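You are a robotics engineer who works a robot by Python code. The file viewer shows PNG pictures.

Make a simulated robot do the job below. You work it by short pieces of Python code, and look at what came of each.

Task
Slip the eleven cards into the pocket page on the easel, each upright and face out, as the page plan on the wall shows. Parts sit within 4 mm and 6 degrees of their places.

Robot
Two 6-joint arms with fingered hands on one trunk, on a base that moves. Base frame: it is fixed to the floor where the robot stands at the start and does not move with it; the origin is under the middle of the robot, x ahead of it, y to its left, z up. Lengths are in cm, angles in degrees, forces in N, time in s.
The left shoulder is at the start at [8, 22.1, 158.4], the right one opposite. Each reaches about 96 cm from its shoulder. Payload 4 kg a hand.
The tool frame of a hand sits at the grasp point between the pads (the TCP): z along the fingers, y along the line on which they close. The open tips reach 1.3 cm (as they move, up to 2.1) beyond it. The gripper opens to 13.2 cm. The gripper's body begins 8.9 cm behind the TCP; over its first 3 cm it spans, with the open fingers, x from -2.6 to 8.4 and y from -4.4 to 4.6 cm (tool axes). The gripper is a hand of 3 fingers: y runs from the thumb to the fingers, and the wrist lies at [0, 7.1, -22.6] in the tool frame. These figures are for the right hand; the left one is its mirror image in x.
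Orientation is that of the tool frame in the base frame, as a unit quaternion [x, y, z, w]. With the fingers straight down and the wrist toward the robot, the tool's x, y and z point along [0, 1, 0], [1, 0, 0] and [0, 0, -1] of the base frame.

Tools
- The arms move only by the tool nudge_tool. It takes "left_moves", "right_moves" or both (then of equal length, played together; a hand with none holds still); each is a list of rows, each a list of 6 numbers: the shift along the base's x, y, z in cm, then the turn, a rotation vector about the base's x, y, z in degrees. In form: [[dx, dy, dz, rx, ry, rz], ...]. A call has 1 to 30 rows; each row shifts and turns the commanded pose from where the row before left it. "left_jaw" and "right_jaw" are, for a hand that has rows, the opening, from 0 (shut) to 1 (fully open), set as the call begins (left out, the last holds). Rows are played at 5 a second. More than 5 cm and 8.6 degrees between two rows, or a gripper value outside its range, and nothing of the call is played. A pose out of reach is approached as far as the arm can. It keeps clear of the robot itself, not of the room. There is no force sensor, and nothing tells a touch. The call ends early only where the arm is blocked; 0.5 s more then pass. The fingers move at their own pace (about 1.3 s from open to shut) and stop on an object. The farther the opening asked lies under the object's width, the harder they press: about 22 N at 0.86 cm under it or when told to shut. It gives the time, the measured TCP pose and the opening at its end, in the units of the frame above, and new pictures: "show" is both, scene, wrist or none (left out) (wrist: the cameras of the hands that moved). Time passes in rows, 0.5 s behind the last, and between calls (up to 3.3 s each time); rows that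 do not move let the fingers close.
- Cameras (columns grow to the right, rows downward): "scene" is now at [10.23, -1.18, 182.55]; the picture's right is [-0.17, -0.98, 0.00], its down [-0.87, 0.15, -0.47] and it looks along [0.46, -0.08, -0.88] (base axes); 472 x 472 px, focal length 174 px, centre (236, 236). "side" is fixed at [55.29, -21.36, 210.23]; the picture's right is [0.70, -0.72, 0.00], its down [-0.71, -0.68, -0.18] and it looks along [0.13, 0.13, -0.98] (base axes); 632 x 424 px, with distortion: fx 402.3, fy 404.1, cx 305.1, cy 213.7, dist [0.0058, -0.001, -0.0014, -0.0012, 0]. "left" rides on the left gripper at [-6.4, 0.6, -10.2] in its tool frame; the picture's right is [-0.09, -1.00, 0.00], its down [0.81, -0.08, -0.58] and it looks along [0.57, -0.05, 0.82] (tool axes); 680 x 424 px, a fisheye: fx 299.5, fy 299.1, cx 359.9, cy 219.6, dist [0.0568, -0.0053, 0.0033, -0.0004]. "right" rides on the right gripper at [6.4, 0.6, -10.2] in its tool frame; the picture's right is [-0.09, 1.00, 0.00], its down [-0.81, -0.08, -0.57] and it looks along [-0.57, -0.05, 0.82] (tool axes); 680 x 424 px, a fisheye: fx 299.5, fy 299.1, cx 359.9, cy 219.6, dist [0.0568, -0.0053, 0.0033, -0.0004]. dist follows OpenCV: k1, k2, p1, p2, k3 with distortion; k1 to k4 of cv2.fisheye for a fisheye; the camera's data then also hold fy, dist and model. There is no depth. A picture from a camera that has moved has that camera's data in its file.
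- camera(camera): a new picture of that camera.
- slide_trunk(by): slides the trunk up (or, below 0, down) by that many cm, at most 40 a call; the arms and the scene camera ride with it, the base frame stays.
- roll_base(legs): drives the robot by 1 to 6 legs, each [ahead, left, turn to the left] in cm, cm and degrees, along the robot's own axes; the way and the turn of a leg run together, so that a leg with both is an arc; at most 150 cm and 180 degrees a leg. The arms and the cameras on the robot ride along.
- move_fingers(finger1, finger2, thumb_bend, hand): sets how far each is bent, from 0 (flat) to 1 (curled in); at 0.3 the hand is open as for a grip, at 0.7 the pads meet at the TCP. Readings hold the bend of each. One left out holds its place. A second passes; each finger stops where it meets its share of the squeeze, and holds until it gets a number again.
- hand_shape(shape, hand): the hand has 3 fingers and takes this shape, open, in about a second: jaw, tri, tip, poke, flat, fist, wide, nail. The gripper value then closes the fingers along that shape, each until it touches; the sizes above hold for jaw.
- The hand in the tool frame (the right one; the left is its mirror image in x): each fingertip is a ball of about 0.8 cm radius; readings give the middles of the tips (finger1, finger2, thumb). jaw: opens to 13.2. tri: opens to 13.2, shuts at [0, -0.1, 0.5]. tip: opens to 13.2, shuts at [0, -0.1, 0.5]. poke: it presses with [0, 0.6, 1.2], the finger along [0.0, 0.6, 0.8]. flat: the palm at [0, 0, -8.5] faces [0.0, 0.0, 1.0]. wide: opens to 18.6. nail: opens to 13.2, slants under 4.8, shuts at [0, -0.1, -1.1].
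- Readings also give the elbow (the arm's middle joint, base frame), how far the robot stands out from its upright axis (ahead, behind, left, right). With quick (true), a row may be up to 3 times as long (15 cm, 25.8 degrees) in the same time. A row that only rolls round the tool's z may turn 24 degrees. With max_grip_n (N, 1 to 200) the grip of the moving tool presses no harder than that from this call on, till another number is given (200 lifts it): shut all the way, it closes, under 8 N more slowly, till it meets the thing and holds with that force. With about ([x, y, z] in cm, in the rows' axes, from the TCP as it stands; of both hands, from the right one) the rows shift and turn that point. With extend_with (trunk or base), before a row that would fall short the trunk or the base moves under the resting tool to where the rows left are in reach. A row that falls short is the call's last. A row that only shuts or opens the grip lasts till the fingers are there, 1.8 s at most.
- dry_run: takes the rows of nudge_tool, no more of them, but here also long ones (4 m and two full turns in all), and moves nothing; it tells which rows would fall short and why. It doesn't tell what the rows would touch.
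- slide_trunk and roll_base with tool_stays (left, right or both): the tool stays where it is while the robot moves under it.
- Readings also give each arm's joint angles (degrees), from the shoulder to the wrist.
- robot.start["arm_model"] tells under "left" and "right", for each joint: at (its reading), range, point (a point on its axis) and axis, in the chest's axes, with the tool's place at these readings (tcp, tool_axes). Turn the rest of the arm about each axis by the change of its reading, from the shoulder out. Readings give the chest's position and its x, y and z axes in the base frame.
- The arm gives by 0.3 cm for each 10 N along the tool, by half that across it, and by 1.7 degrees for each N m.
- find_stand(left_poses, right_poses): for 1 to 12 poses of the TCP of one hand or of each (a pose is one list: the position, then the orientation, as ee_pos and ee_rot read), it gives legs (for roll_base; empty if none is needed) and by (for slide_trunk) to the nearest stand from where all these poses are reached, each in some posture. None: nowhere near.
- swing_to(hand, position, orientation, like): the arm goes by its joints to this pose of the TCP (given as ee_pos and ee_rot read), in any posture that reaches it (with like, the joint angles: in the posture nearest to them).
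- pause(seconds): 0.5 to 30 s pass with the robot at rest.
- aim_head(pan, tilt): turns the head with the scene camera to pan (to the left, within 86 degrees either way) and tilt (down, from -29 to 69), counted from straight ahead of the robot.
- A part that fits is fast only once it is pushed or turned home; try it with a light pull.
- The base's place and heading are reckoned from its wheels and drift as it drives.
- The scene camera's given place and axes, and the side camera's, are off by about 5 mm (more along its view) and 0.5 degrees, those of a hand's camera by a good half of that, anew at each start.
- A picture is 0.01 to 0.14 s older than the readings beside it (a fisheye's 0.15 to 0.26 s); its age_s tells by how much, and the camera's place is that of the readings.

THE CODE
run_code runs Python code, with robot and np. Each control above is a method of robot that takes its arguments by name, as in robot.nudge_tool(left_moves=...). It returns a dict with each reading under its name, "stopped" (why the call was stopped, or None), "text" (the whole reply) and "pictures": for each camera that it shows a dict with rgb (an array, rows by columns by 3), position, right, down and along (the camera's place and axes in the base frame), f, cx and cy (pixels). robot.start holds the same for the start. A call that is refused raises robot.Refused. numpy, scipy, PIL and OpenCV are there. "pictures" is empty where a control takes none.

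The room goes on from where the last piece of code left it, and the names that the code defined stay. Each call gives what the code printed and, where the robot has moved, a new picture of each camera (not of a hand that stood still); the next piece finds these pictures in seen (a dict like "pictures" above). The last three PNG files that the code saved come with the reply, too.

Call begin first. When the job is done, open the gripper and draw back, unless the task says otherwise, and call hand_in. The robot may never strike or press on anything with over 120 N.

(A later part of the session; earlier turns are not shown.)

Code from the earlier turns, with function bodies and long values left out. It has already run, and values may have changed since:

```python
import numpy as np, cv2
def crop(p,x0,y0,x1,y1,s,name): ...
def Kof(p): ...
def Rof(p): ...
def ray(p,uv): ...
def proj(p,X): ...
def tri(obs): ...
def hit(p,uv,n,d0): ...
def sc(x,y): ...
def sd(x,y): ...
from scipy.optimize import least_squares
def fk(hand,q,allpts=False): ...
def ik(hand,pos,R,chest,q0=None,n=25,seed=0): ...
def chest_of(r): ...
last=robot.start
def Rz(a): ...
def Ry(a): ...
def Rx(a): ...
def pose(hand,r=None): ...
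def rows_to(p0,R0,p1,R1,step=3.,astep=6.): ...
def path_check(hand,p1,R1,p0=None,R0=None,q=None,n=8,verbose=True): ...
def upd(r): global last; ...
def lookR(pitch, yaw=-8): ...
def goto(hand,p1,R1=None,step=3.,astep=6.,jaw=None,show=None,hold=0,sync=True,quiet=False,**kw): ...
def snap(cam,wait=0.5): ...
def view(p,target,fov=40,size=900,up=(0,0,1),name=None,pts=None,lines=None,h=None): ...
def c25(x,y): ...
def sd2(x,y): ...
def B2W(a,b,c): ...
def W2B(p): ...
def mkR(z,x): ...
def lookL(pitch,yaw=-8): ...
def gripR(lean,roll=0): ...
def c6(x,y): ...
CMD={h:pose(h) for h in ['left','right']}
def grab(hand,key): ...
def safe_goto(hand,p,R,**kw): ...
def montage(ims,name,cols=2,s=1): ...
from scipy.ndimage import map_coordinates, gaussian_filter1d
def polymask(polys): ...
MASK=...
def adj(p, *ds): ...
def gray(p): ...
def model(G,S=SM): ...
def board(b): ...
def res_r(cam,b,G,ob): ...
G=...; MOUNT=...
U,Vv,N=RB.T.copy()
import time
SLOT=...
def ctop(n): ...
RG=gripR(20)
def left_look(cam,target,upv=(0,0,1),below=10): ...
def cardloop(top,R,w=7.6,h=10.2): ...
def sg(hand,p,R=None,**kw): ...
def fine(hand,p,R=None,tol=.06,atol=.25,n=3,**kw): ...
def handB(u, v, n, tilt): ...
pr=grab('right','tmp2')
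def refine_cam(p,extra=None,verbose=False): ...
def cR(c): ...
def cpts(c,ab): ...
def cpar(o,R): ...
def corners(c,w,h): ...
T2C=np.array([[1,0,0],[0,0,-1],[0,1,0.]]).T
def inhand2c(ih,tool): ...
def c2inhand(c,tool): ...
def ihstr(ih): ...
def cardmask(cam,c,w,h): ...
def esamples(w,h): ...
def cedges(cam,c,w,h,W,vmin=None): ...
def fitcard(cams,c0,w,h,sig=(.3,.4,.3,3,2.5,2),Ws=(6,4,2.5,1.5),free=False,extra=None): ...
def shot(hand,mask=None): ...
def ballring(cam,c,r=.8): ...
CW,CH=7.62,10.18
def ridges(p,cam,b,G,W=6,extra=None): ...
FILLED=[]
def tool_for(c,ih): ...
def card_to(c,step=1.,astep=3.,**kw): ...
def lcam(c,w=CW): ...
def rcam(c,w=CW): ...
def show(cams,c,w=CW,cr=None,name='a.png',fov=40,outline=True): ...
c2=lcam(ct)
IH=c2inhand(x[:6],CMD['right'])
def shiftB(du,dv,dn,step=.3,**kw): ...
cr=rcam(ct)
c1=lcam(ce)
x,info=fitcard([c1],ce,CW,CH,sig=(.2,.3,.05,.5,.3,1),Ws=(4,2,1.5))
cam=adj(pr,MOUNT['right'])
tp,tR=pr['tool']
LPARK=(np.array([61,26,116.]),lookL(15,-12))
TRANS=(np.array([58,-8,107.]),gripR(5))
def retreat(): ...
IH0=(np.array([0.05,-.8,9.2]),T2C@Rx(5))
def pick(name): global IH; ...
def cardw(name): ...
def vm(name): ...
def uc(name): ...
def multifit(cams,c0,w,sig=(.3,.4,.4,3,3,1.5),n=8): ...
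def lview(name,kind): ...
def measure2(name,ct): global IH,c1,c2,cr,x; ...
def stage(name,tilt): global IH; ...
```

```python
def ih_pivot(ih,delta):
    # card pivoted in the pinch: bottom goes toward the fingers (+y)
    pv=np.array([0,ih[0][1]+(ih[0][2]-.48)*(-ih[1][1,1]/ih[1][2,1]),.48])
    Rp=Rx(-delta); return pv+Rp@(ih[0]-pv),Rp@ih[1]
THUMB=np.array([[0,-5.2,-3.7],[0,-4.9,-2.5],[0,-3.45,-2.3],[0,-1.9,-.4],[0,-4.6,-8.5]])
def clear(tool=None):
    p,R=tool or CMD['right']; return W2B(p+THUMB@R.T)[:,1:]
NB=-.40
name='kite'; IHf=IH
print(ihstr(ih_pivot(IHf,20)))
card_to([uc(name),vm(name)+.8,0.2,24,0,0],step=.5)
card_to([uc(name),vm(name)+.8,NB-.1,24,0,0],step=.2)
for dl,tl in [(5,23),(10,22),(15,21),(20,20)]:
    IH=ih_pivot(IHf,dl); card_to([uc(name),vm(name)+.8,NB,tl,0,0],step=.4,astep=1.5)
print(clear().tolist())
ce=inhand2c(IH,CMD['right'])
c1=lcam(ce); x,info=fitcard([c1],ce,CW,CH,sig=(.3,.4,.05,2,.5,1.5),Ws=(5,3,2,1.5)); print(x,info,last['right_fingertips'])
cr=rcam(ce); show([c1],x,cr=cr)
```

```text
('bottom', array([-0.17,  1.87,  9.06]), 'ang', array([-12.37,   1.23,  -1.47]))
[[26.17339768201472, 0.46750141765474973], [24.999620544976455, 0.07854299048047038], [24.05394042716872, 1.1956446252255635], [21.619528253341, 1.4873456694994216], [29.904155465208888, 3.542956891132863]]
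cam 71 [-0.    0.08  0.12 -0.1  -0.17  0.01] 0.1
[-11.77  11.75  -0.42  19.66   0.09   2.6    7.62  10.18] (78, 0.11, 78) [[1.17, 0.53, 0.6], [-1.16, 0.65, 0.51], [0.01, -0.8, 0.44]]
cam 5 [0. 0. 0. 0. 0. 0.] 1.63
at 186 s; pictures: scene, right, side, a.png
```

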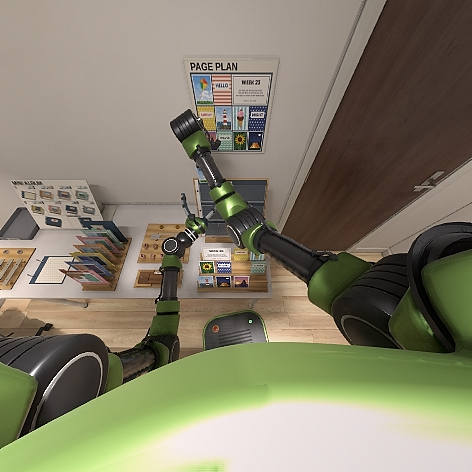

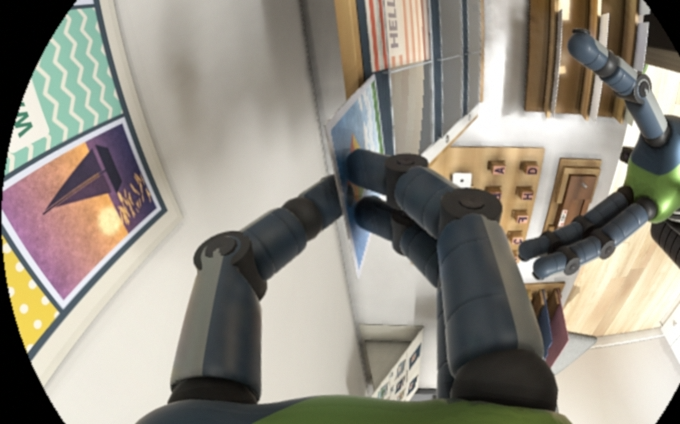

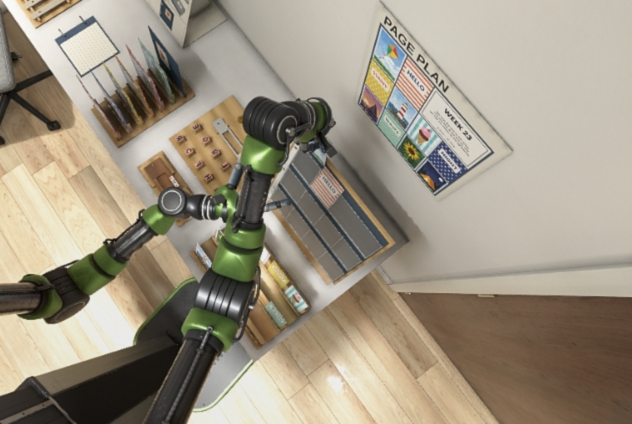

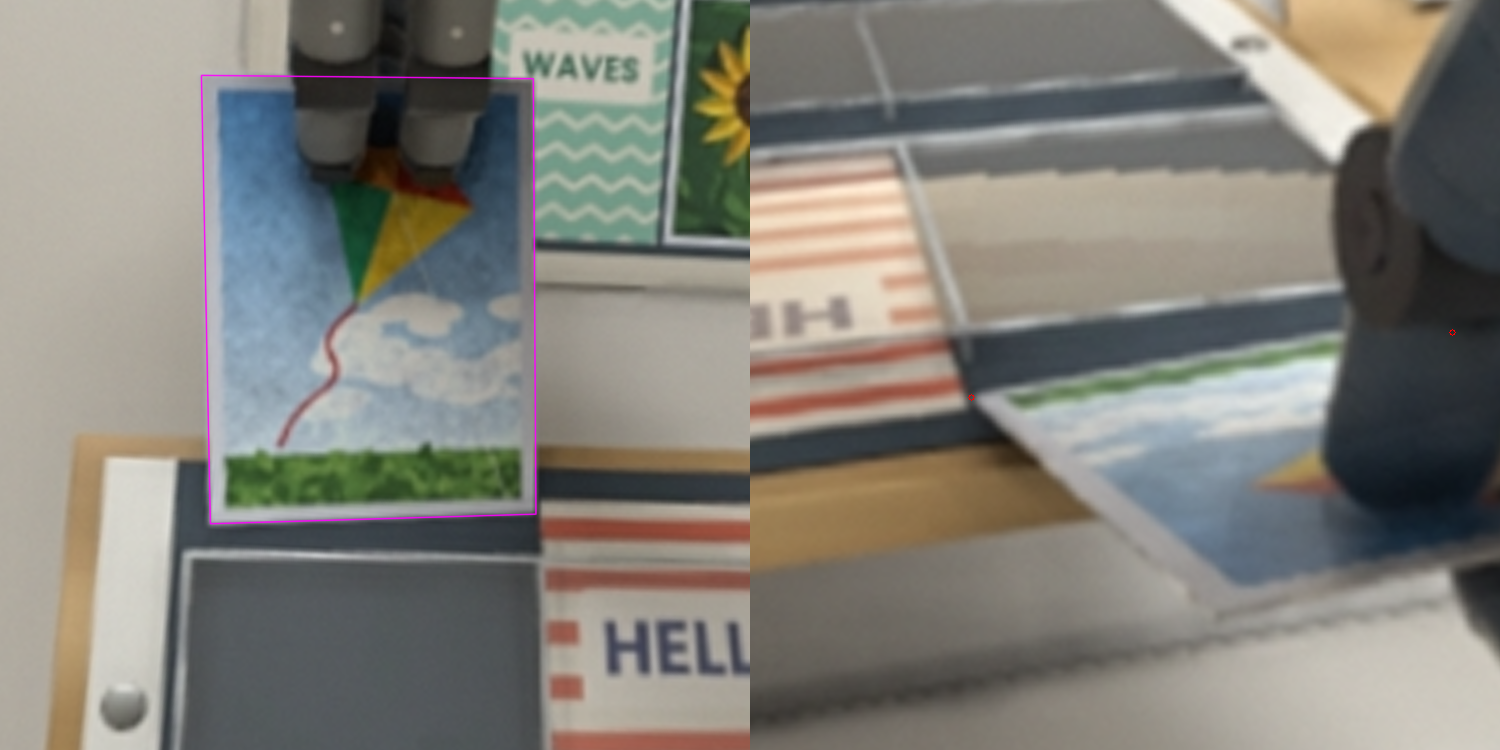

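```python
def align(name,tilt,dv=.6,n=4,tol=.04):
    global IH,x,c1
    w=cardw(name)
    for i in range(n):
        xx=x[:6].copy(); xx[2]=NB
        IH=c2inhand(xx,CMD['right']); ct=np.array([uc(name),vm(name)+dv,NB,tilt,xx[4],0])
        card_to(ct,step=.2,astep=1)
        c1=lcam(ct,w); x,info=fitcard([c1],ct,w,CH,sig=(.3,.3,.05,2,.5,1.5),Ws=(4,2.5,1.5)); print('al',x[:6],info)
        if abs(x[0]-uc(name))<tol and abs(x[5])<.5: return True
    return False
print(align('kite',20))
cr=rcam(ce); show([c1],x,cr=cr); print(last['right_fingertips'])
```

```text
cam 65 [ 0.02  0.08  0.09 -0.1  -0.21  0.05] 0.09
al [-11.78  11.52  -0.4   19.81   0.35   1.3 ] (74, 0.13, 74)
cam 64 [ 0.02  0.07  0.09 -0.09 -0.21  0.04] 0.09
al [-11.77  11.29  -0.36  20.18   0.25   1.63] (78, 0.17, 69)
cam 64 [ 0.02  0.07  0.09 -0.09 -0.21  0.04] 0.09
al [-11.8   11.35  -0.36  19.84   0.29   0.9 ] (80, 0.18, 76)
cam 65 [ 0.03  0.07  0.09 -0.08 -0.2   0.04] 0.09
al [-12.43  11.44  -0.37  20.06   0.36  -2.41] (79, 0.11, 75)
False
cam 13 [0. 0. 0. 0. 0. 0.] 0.51
[[1.19, 0.55, 0.56], [-1.22, 0.62, 0.42], [0.01, -0.8, 0.44]]
at 191 s; pictures: scene, right, side, a.png
```

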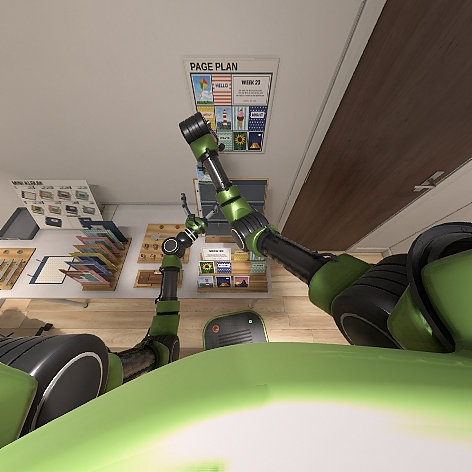

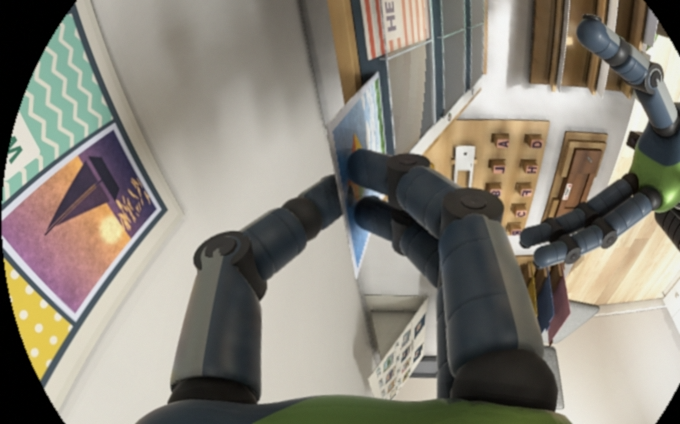

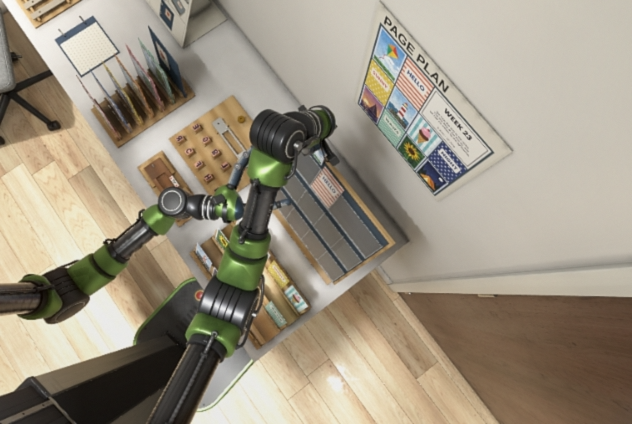

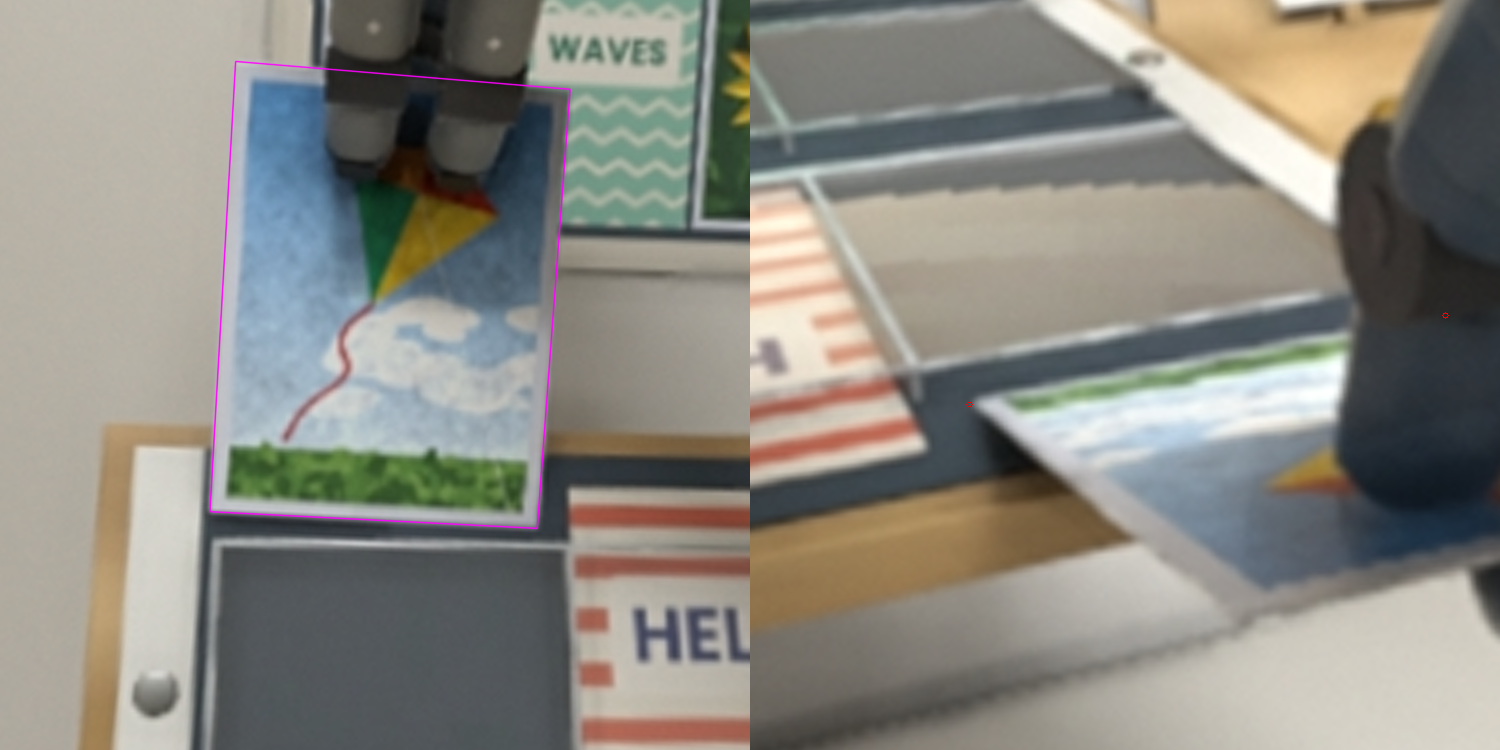

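```python
xx=x[:6].copy(); xx[2]=NB
IHp=c2inhand(xx,CMD['right'])
for dl,tl in [(-7,23),(-14,26),(-20,29)]:
    IH=ih_pivot(IHp,dl); card_to([xx[0],vm(name)+.8,NB,tl,xx[4],xx[5]],step=.5,astep=2)
IH=IHf; ct=np.array([uc(name),vm(name)+.8,.3,30,0,0]); card_to(ct,step=.3,astep=2)
measure2(name,ct)
```

```text
cam 46 [ 0.1   0.01  0.01  0.05  0.17 -0.08] 0.05
cam 65 [ 0.08 -0.01  0.07  0.01 -0.02  0.  ] 0.07
staged [-12.04  11.34   0.73  25.31   2.11   0.58   7.62  10.18] (159, 0.25, 137) ('bottom', array([-0.19, -0.68,  9.28]), 'ang', array([ 2.99,  3.46, -0.79]))
[-22.9, 53.9, 0.0, 67.8, -21.3, -90.1, -151.8] [-8.4, -4.8, 0.0, 100.4, 92.4, -47.4, -9.0] [[1.18, 0.54, 0.61], [-1.22, 0.62, 0.42], [0.01, -0.8, 0.44]]
cam 9 [0. 0. 0. 0. 0. 0.] 0.79
at 200 s; pictures: scene, right, side, a.png
```

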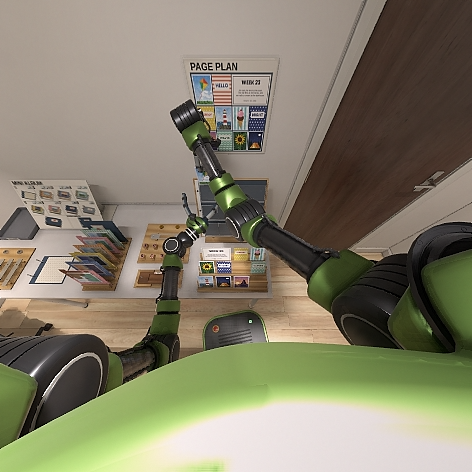

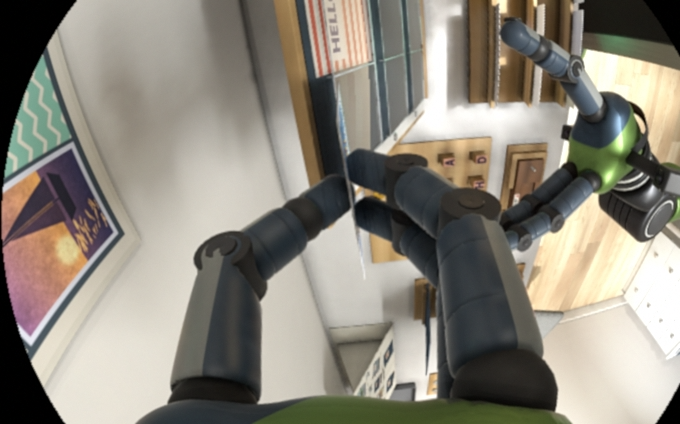

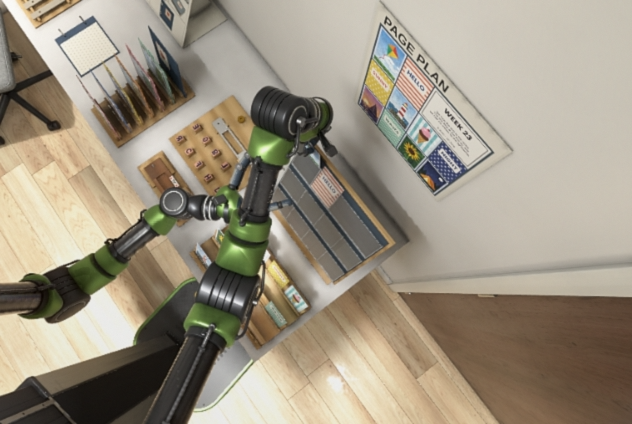

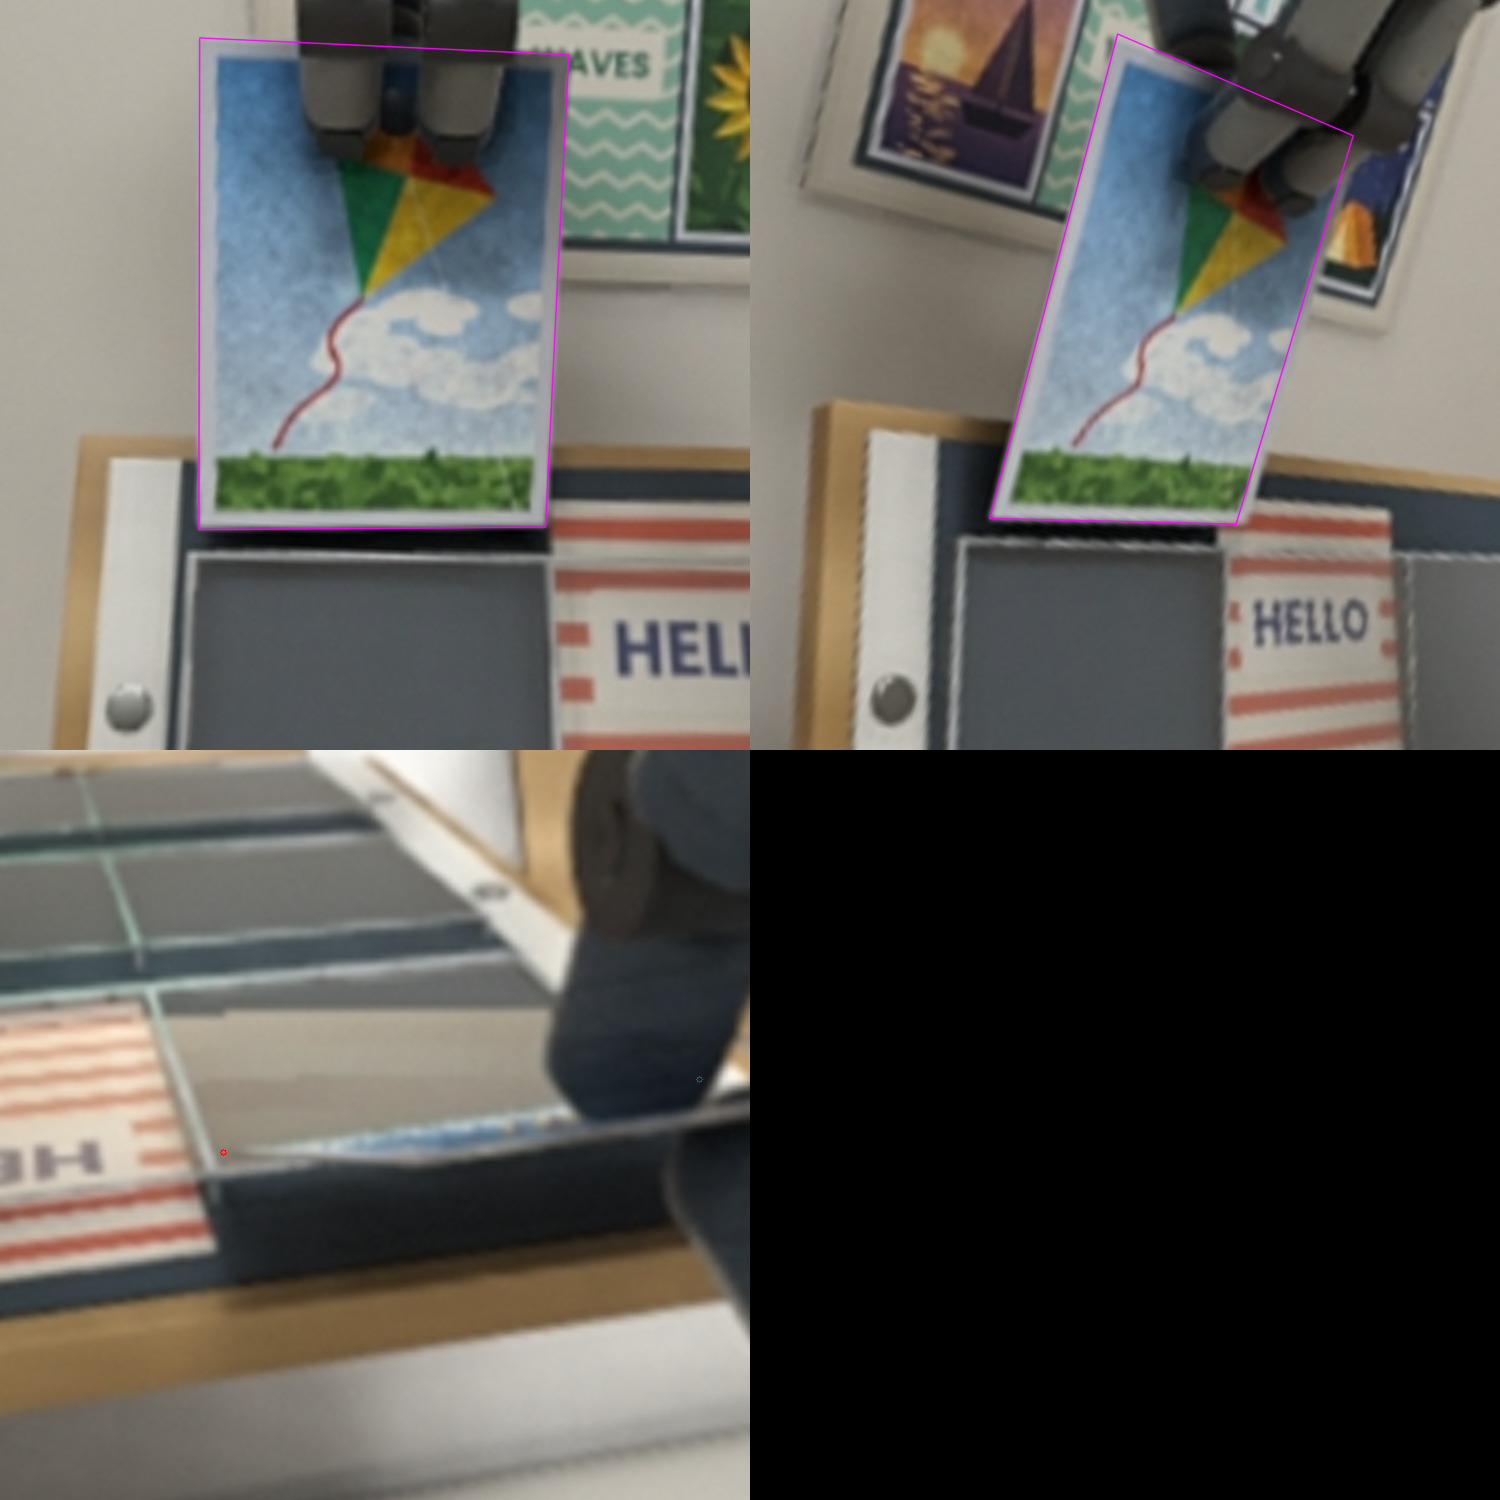

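```python
from scipy.ndimage import gaussian_filter
def samp(cam,Pw,sig):
    key='s%.1f'%sig
    if key not in cam: cam[key]=gaussian_filter(cam['rgb'].astype(np.float32),(sig,sig,0))
    uv=proj(cam,Pw); return np.stack([map_coordinates(cam[key][...,k],[uv[:,1],uv[:,0]],order=1,mode='nearest') for k in range(3)],1)
def photo(c1,c2,c,w,sig):
    a,b=np.meshgrid(np.arange(-w/2+.2,w/2-.19,.16 if w<10 else .24),np.arange(.25,7.2,.16)); Pw=cpts(c[:6],np.c_[a.ravel(),b.ravel()])
    A=samp(c1,Pw,sig); Bv=samp(c2,Pw,sig*.8)
    A=A-A.mean(0); Bv=Bv-Bv.mean(0)
    return (A/A.std()-Bv/Bv.std()).ravel()
def stereo(c1,c2,c0,w):
    c=np.array(c0[:6],float)
    for rep,sig in enumerate((2.0,1.2,.8)):
        # keep the outline where the frontal camera sees it: slide along its rays
        o=B2W(*c[:3]); d=o-c1['position']; d/=-(d@N)
        def mk(z): return np.r_[W2B(o-d*z[0]),c[3]+z[1],c[4]+z[2],c[5]]
        best=None
        for z0 in ([[0,0,0],[.45,0,0],[-.45,0,0],[.45,-3,0],[-.45,3,0]] if rep==0 else [[0,0,0]]):
            s=least_squares(lambda z:photo(c1,c2,mk(z),w,sig),z0,x_scale=[.1,1,1],diff_step=None,loss='soft_l1',f_scale=.3,max_nfev=25,jac='3-point')
            if best is None or s.cost<best.cost: best=s
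        c=mk(best.x)
        xs=[fitcard([c1],c+[du,dv,0,0,0,0],w,CH,sig=(.5,.5,.01,.05,.05,2),Ws=(4,2.5,1.5)) for du,dv in ([(0,0),(.3,0),(-.3,0),(0,.3),(0,-.3)] if rep==0 else [(0,0)])]
        xx,info=max(xs,key=lambda t:t[1][2]); c=xx[:6]
    return xx,(info,round(float(np.sqrt((photo(c1,c2,c,w,.8)**2).mean())),3))
t=time.time(); xs,info=stereo(c1,c2,x,CW); print(xs,info,time.time()-t)
c1b=lcam(x); print(fitcard([c1b],xs[:6],CW,CH,sig=(.3,.3,.01,.05,.05,2),Ws=(2.5,1.5)))
print(fitcard([c1],xs[:6],CW,CH,sig=(.3,.3,.5,3,3,2),Ws=(2.5,1.5)))
print(fitcard([c1b],xs[:6],CW,CH,sig=(.3,.3,.5,3,3,2),Ws=(2.5,1.5)))
crb=rcam(x); print(np.abs(crb['rgb'].astype(int)-cr['rgb'])[60:280,320:380].mean())
show([c1,c2],xs,cr=cr)
```

```text
[-12.05  11.66   1.12  24.84  -0.5    0.72   7.62  10.18] ((74, 0.21, 56), 0.074) 3.717134952545166
cam 65 [ 0.09 -0.01  0.05  0.    0.01  0.01] 0.1
(array([-12.04,  11.65,   1.12,  24.83,  -0.49,   0.76,   7.62,  10.18]), (74, 0.23, 58))
(array([-12.05,  11.69,   0.93,  25.9 ,   1.12,   0.53,   7.62,  10.18]), (75, 0.1, 71))
(array([-12.04,  11.68,   0.95,  25.61,   1.26,   0.5 ,   7.62,  10.18]), (75, 0.08, 71))
cam 10 [0. 0. 0. 0. 0. 0.] 0.76
5.938080808080808
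at 201 s; pictures: scene, side, a.png
```

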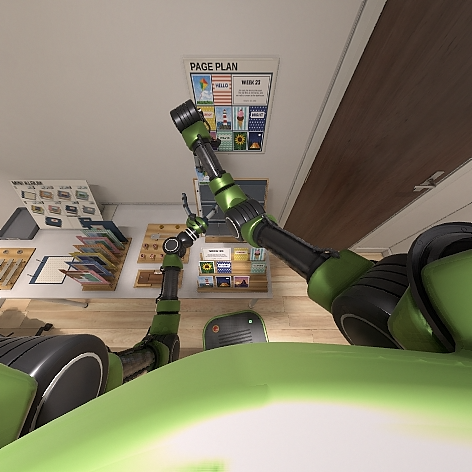

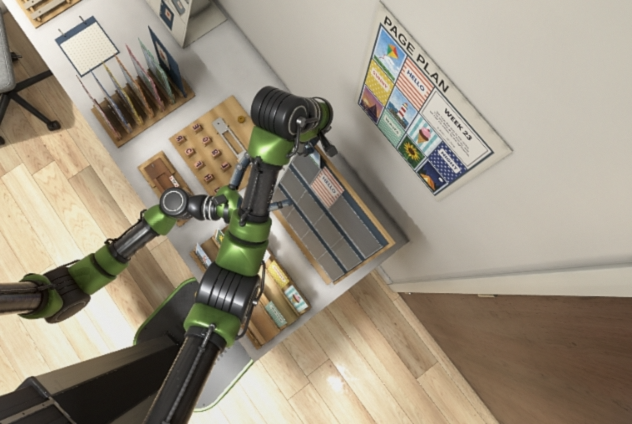

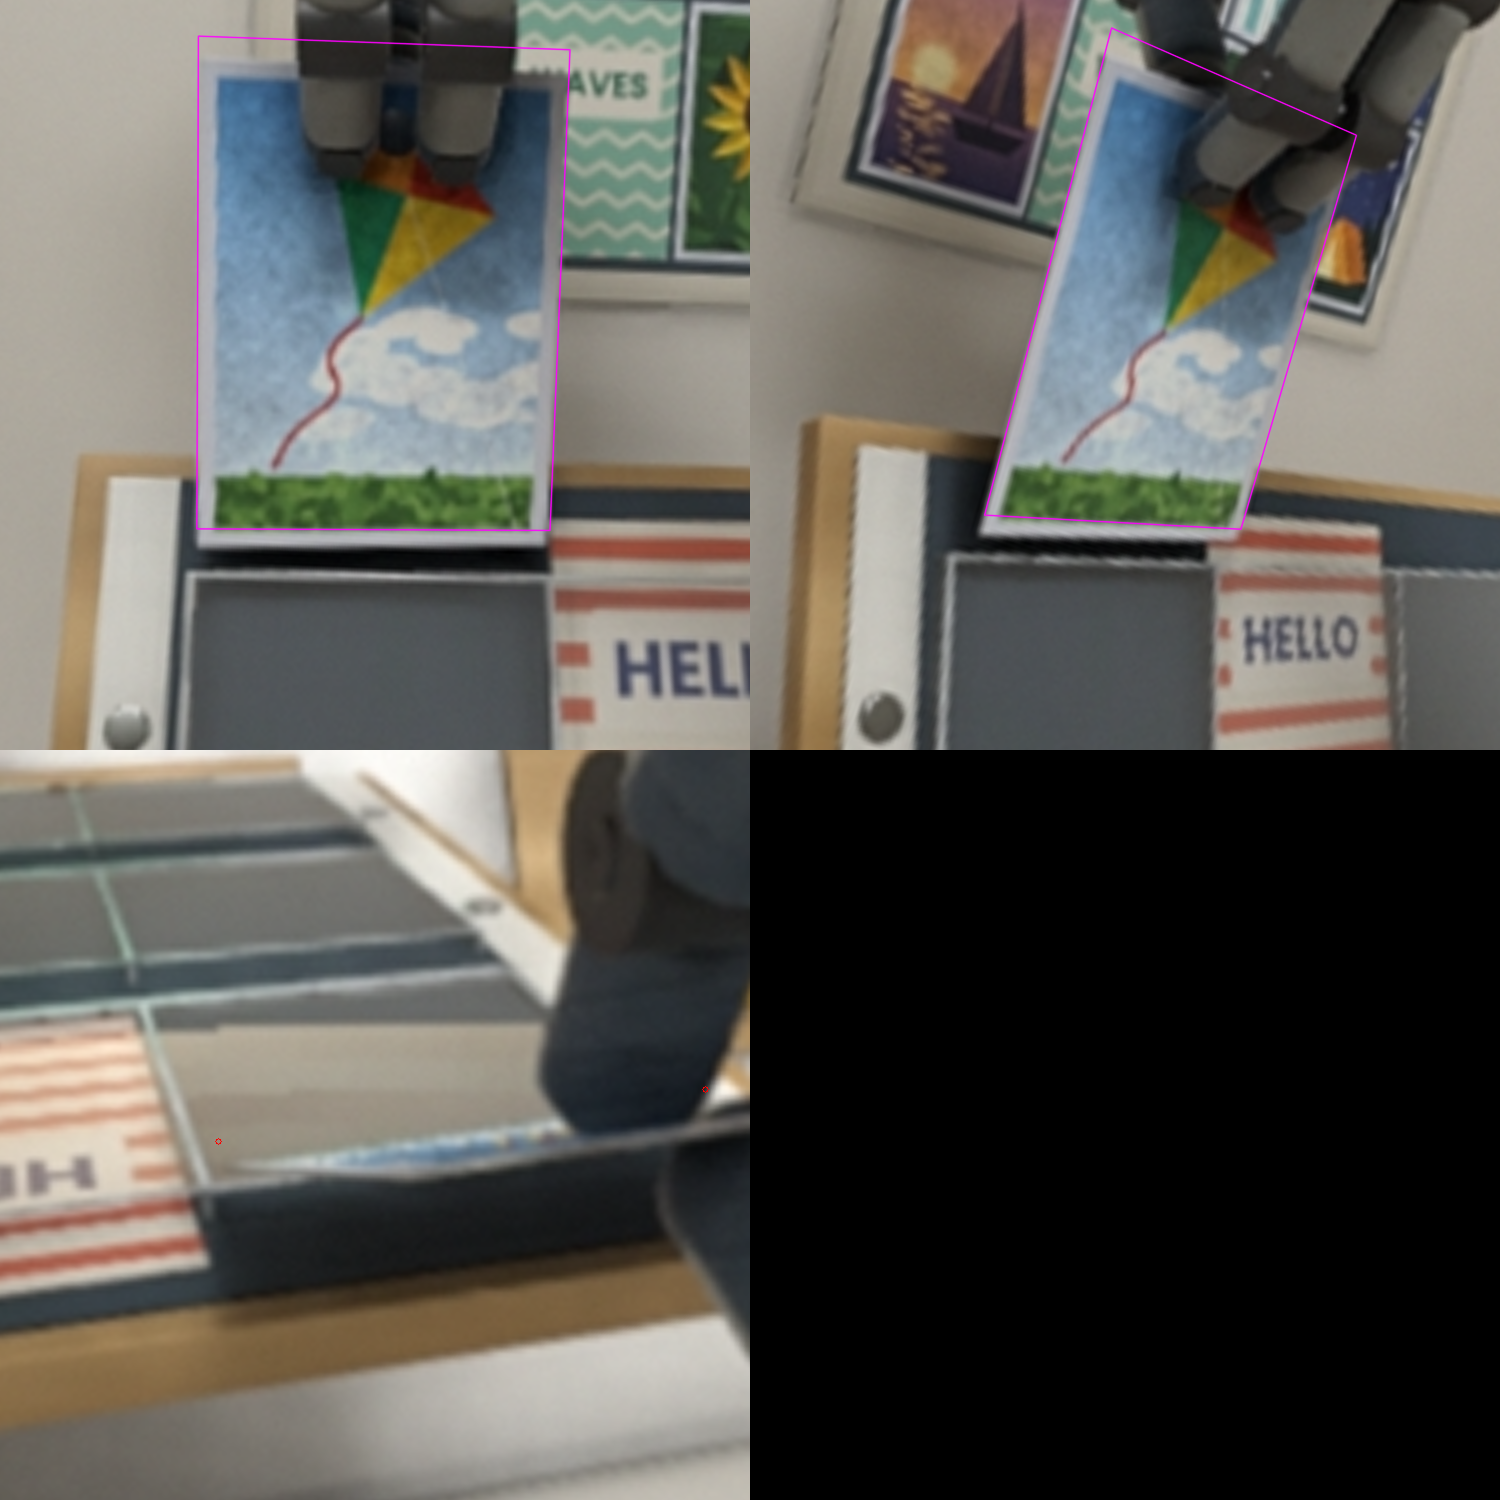

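```python
KIND={'kite':'b','ice':'b','sunfl':'b','light':'b','tent':'b','sail':'b','week':'w','hello':'n','sunny':'n','night':'n','waves':'n'}
INS=.39
def esamples(w,h):
    S=[]; kd=KIND[name]
    for ins,pol in ([(0,1),(INS,-1)] if kd=='b' else [(0,1 if kd=='w' else 0)]):
        a=.5-ins/w; b=ins/h
        for s in np.arange(.03+b,.98-b,.035): S+=[(-a,s,-1,0,pol),(a,s,1,0,pol)]
        for s in np.arange(-a+.3/w,a-.25/w,.3/w):
            S.append((s,b,0,-1,pol))
            if abs(s*w)>2.7: S.append((s,1-b,0,1,pol))
    return np.array(S)
def cedges(cam,c,w,h,W,vmin=None):
    S=esamples(w,h); ab=S[:,:2]*[w,h]; Pw=cpts(c,ab); a=proj(cam,Pw)
    t=proj(cam,cpts(c,ab+.05*np.c_[-S[:,3],S[:,2]]))-a; t/=np.linalg.norm(t,axis=1)[:,None]; nn=np.c_[-t[:,1],t[:,0]]
    o=proj(cam,cpts(c,ab+.05*S[:,2:4]))-a; nn*=np.sign((nn*o).sum(1))[:,None]
    im=cam['rgb'].astype(np.float32); ss=np.arange(-W-3,W+3.01,.25); out=[]; m=MASK[cam['mask']]
    ee=np.array([-1.5,0,1.5])
    XX=a[:,0,None,None]+ss[None,None]*nn[:,0,None,None]+ee[None,:,None]*t[:,0,None,None]
    YY=a[:,1,None,None]+ss[None,None]*nn[:,1,None,None]+ee[None,:,None]*t[:,1,None,None]
    PR=np.stack([map_coordinates(im[...,ch],[YY,XX],order=1).mean(1) for ch in range(3)],1)
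    DG=gaussian_filter1d(PR,2.5,axis=2,order=1)*4; GG=np.linalg.norm(DG,axis=1); LG=DG.sum(1)
    for i in range(len(a)):
        x_,y_=a[i]
        if not(6<x_<674 and 6<y_<418) or m[int(y_),int(x_)]: continue
        g=GG[i]; pol=S[i,4]
        pk=[k for k in np.nonzero((g[1:-1]>=g[:-2])&(g[1:-1]>g[2:]))[0]+1 if abs(ss[k])<=W and g[k]>8 and (pol==0 or LG[i,k]*pol<0)]
        if not pk: continue
        gm=max(g[k] for k in pk); pk=[k for k in pk if g[k]>.35*gm]
        k=min(pk,key=lambda k:abs(ss[k]-(.8 if W>2.5 and pol==0 else 0)))
        s=ss[k]+.25*.5*(g[k-1]-g[k+1])/(g[k-1]-2*g[k]+g[k+1])
        out.append((*S[i,:2],*(a[i]+s*nn[i]),*nn[i]))
    return np.array(out).reshape(-1,6)
for INS in (.35,.38,.41,.44):
    print(INS,fitcard([c1],x[:6],CW,CH,sig=(.3,.3,.5,3,3,2),Ws=(4,2.5,1.5)),fitcard([c1,c2],x[:6],CW,CH,sig=(.3,.3,.5,3,3,2),Ws=(4,2.5,1.5)))
INS=.40
xs,info=stereo(c1,c2,x,CW); print(xs,info)
x,info=multifit([c1,c2],x[:6],CW,n=4); print(x,info)
show([c1,c2],x,cr=cr)
```

```text
0.35 (array([-12.04,  11.37,   0.72,  25.8 ,   1.22,   0.57,   7.62,  10.18]), (134, 0.16, 132)) (array([-12.03,  11.33,   0.9 ,  25.38,   0.18,   0.79,   7.62,  10.18]), (264, 0.25, 210))
0.38 (array([-12.05,  11.36,   0.73,  26.65,   1.21,   0.58,   7.62,  10.18]), (134, 0.12, 132)) (array([-12.04,  11.32,   0.9 ,  25.48,  -0.13,   0.81,   7.62,  10.18]), (265, 0.21, 227))
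0.41 (array([-12.05,  11.34,   0.74,  27.68,   1.28,   0.59,   7.62,  10.18]), (130, 0.23, 111)) (array([-12.05,  11.3 ,   0.91,  25.63,  -0.34,   0.85,   7.62,  10.18]), (259, 0.27, 195))
0.44 (array([-12.06,  11.34,   0.75,  29.11,   1.28,   0.66,   7.62,  10.18]), (130, 0.37, 89)) (array([-12.06,  11.29,   0.92,  25.82,  -0.38,   0.92,   7.62,  10.18]), (260, 0.39, 161))
[-12.06  11.3    0.96  24.74  -0.48   0.67   7.62  10.18] ((131, 0.3, 102), 0.085)
[-12.04  11.31   0.91  25.58  -0.29   0.83   7.62  10.18] (259, 0.23, 204)
at 201 s; pictures: a.png
```

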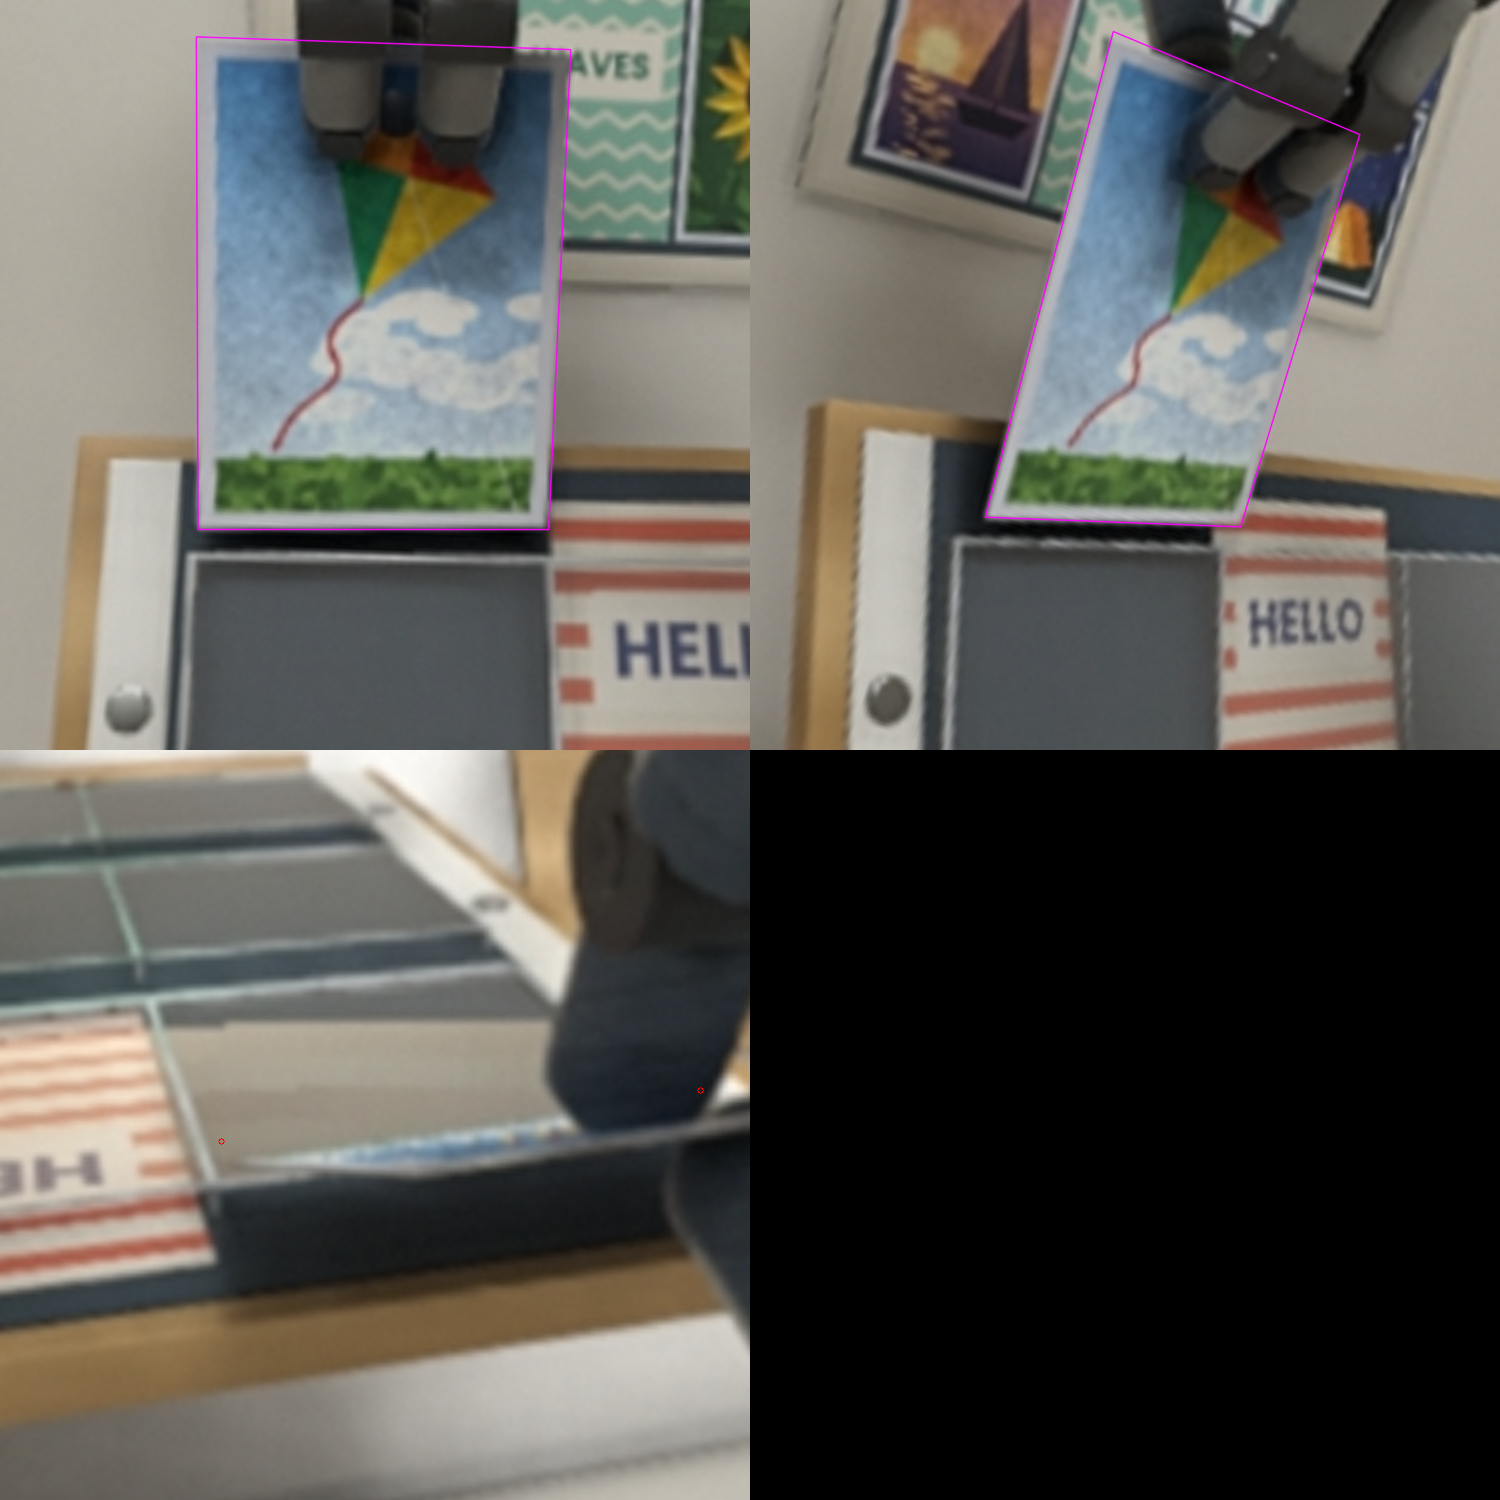

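```python
INS=.37
def look1(ce,sig=(.3,.3,.3,2,1.5,1.5),tag='',Ws=(4,2.5,1.5)):
    global c1,x
    w=cardw(name); p=shot('left'); c1=refine_cam(p,cardmask(adj(p,MOUNT['left']),ce,w,CH))
    x,info=fitcard([c1],np.array(ce[:6],float),w,CH,sig=sig,Ws=Ws); print(tag,x[:6],info,c1['nob']); return x
look1(x,tag='now'); IH=c2inhand(x[:6],CMD['right']); print(ihstr(IH))
for i in range(2):
    ct=np.array([uc(name),vm(name)+.6,-.1,29,0,0]); card_to(ct,step=.3,astep=2)
    look1(ct,tag='hover'); IH=c2inhand(x[:6],CMD['right']); print(ihstr(IH))
ct=np.array([uc(name),vm(name)+.5,-.52,29,0,0]); card_to(ct,step=.2,astep=2)
ce=ct.copy(); ce[2]=NB
look1(ce,tag='touch')
cr=rcam(ce); show([c1],x,cr=cr); print(clear().round(2).tolist())
```

```text
now [-12.04  11.35   0.72  26.29   0.96   0.6 ] (134, 0.12, 132) 65
('bottom', array([-0.19, -0.69,  9.27]), 'ang', array([ 3.95,  2.28, -0.79]))
hover [-11.75  11.53  -0.27  30.29   2.61   1.88] (124, 0.12, 123) 67
('bottom', array([ 0.06, -0.9 ,  9.24]), 'ang', array([5.27, 4.87, 1.03]))
hover [-12.03  11.41  -0.01  28.72  -0.11  -0.06] (136, 0.13, 134) 65
('bottom', array([ 0.05, -0.82,  9.2 ]), 'ang', array([4.99, 4.76, 0.99]))
touch [-11.99  11.24  -0.42  28.53  -1.16  -0.55] (134, 0.14, 133) 62
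cam 7 [0. 0. 0. 0. 0. 0.] 0.05
[[24.86, 0.73], [23.65, 0.52], [22.88, 1.76], [20.52, 2.4], [29.0, 3.23]]
at 206 s; pictures: scene, right, side, a.png
```

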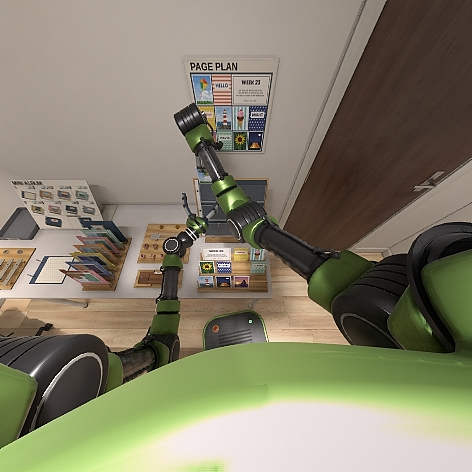

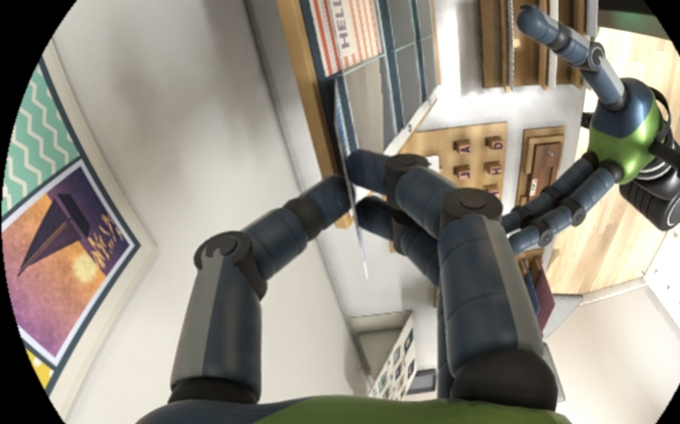

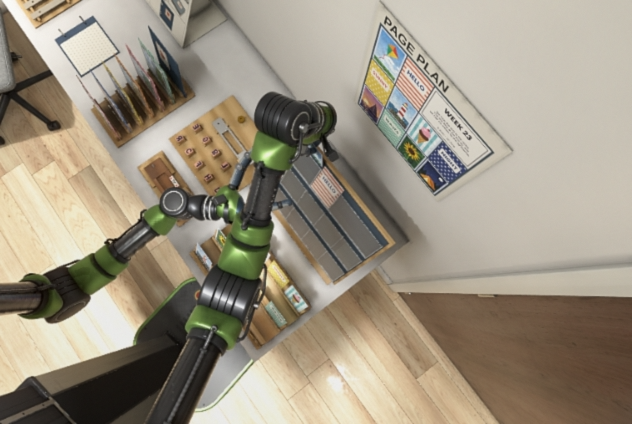

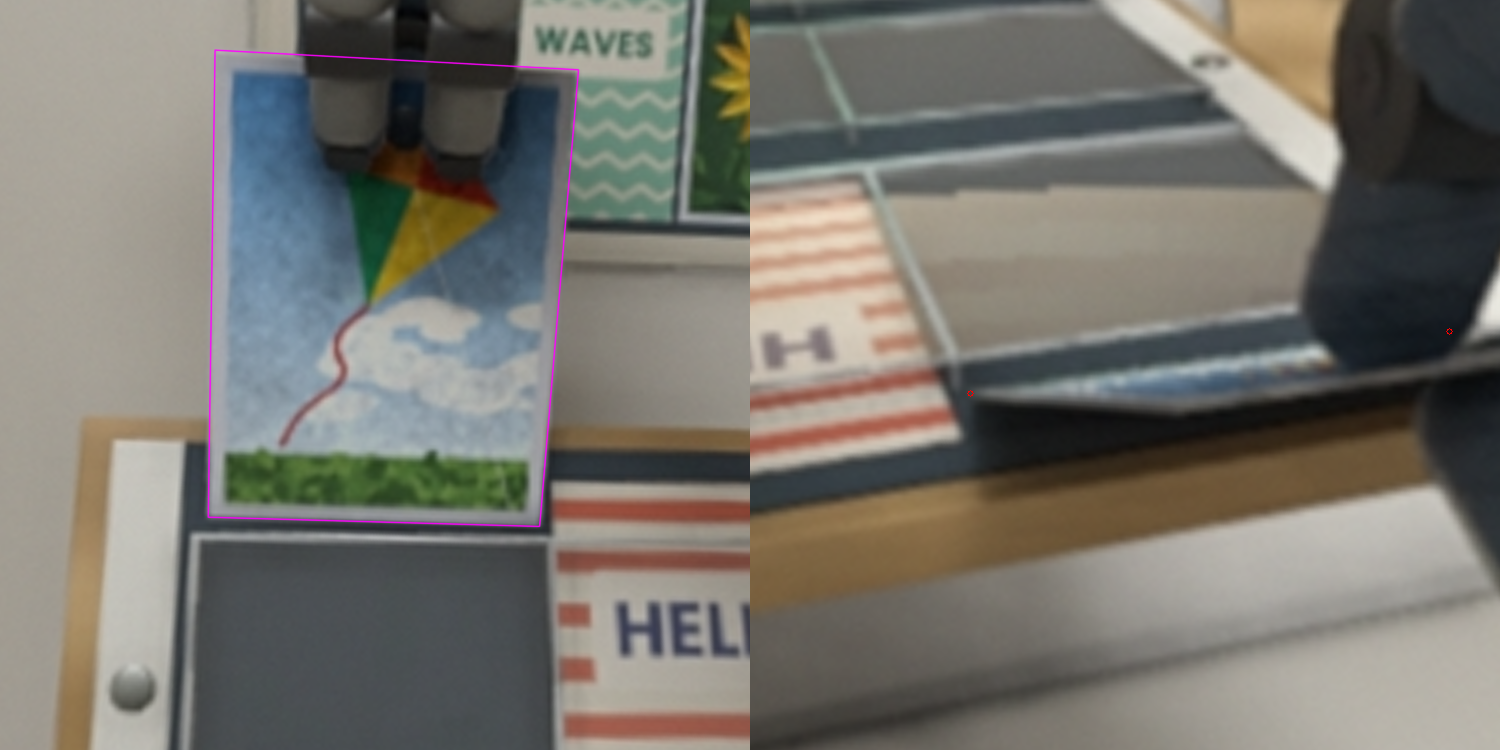

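```python
dv=(vm(name)-.45)-x[1]
shiftB(0,dv,0,step=.15); ce=x[:6].copy(); ce[1]+=dv
look1(ce,tag='in',sig=(.2,.3,.15,2,1.5,1.5),Ws=(3,2,1.5))
cr=rcam(ce); show([c1],x,cr=cr,outline=False,fov=30); print(clear().round(2).tolist())
```

```text
in [-12.04  10.38  -0.42  29.3   -1.8   -0.48] (122, 0.18, 109) 62
cam 13 [0. 0. 0. 0. 0. 0.] 0.19
[[23.99, 0.73], [22.77, 0.52], [22.0, 1.76], [19.64, 2.4], [28.13, 3.23]]
at 209 s; pictures: scene, right, side, a.png
```

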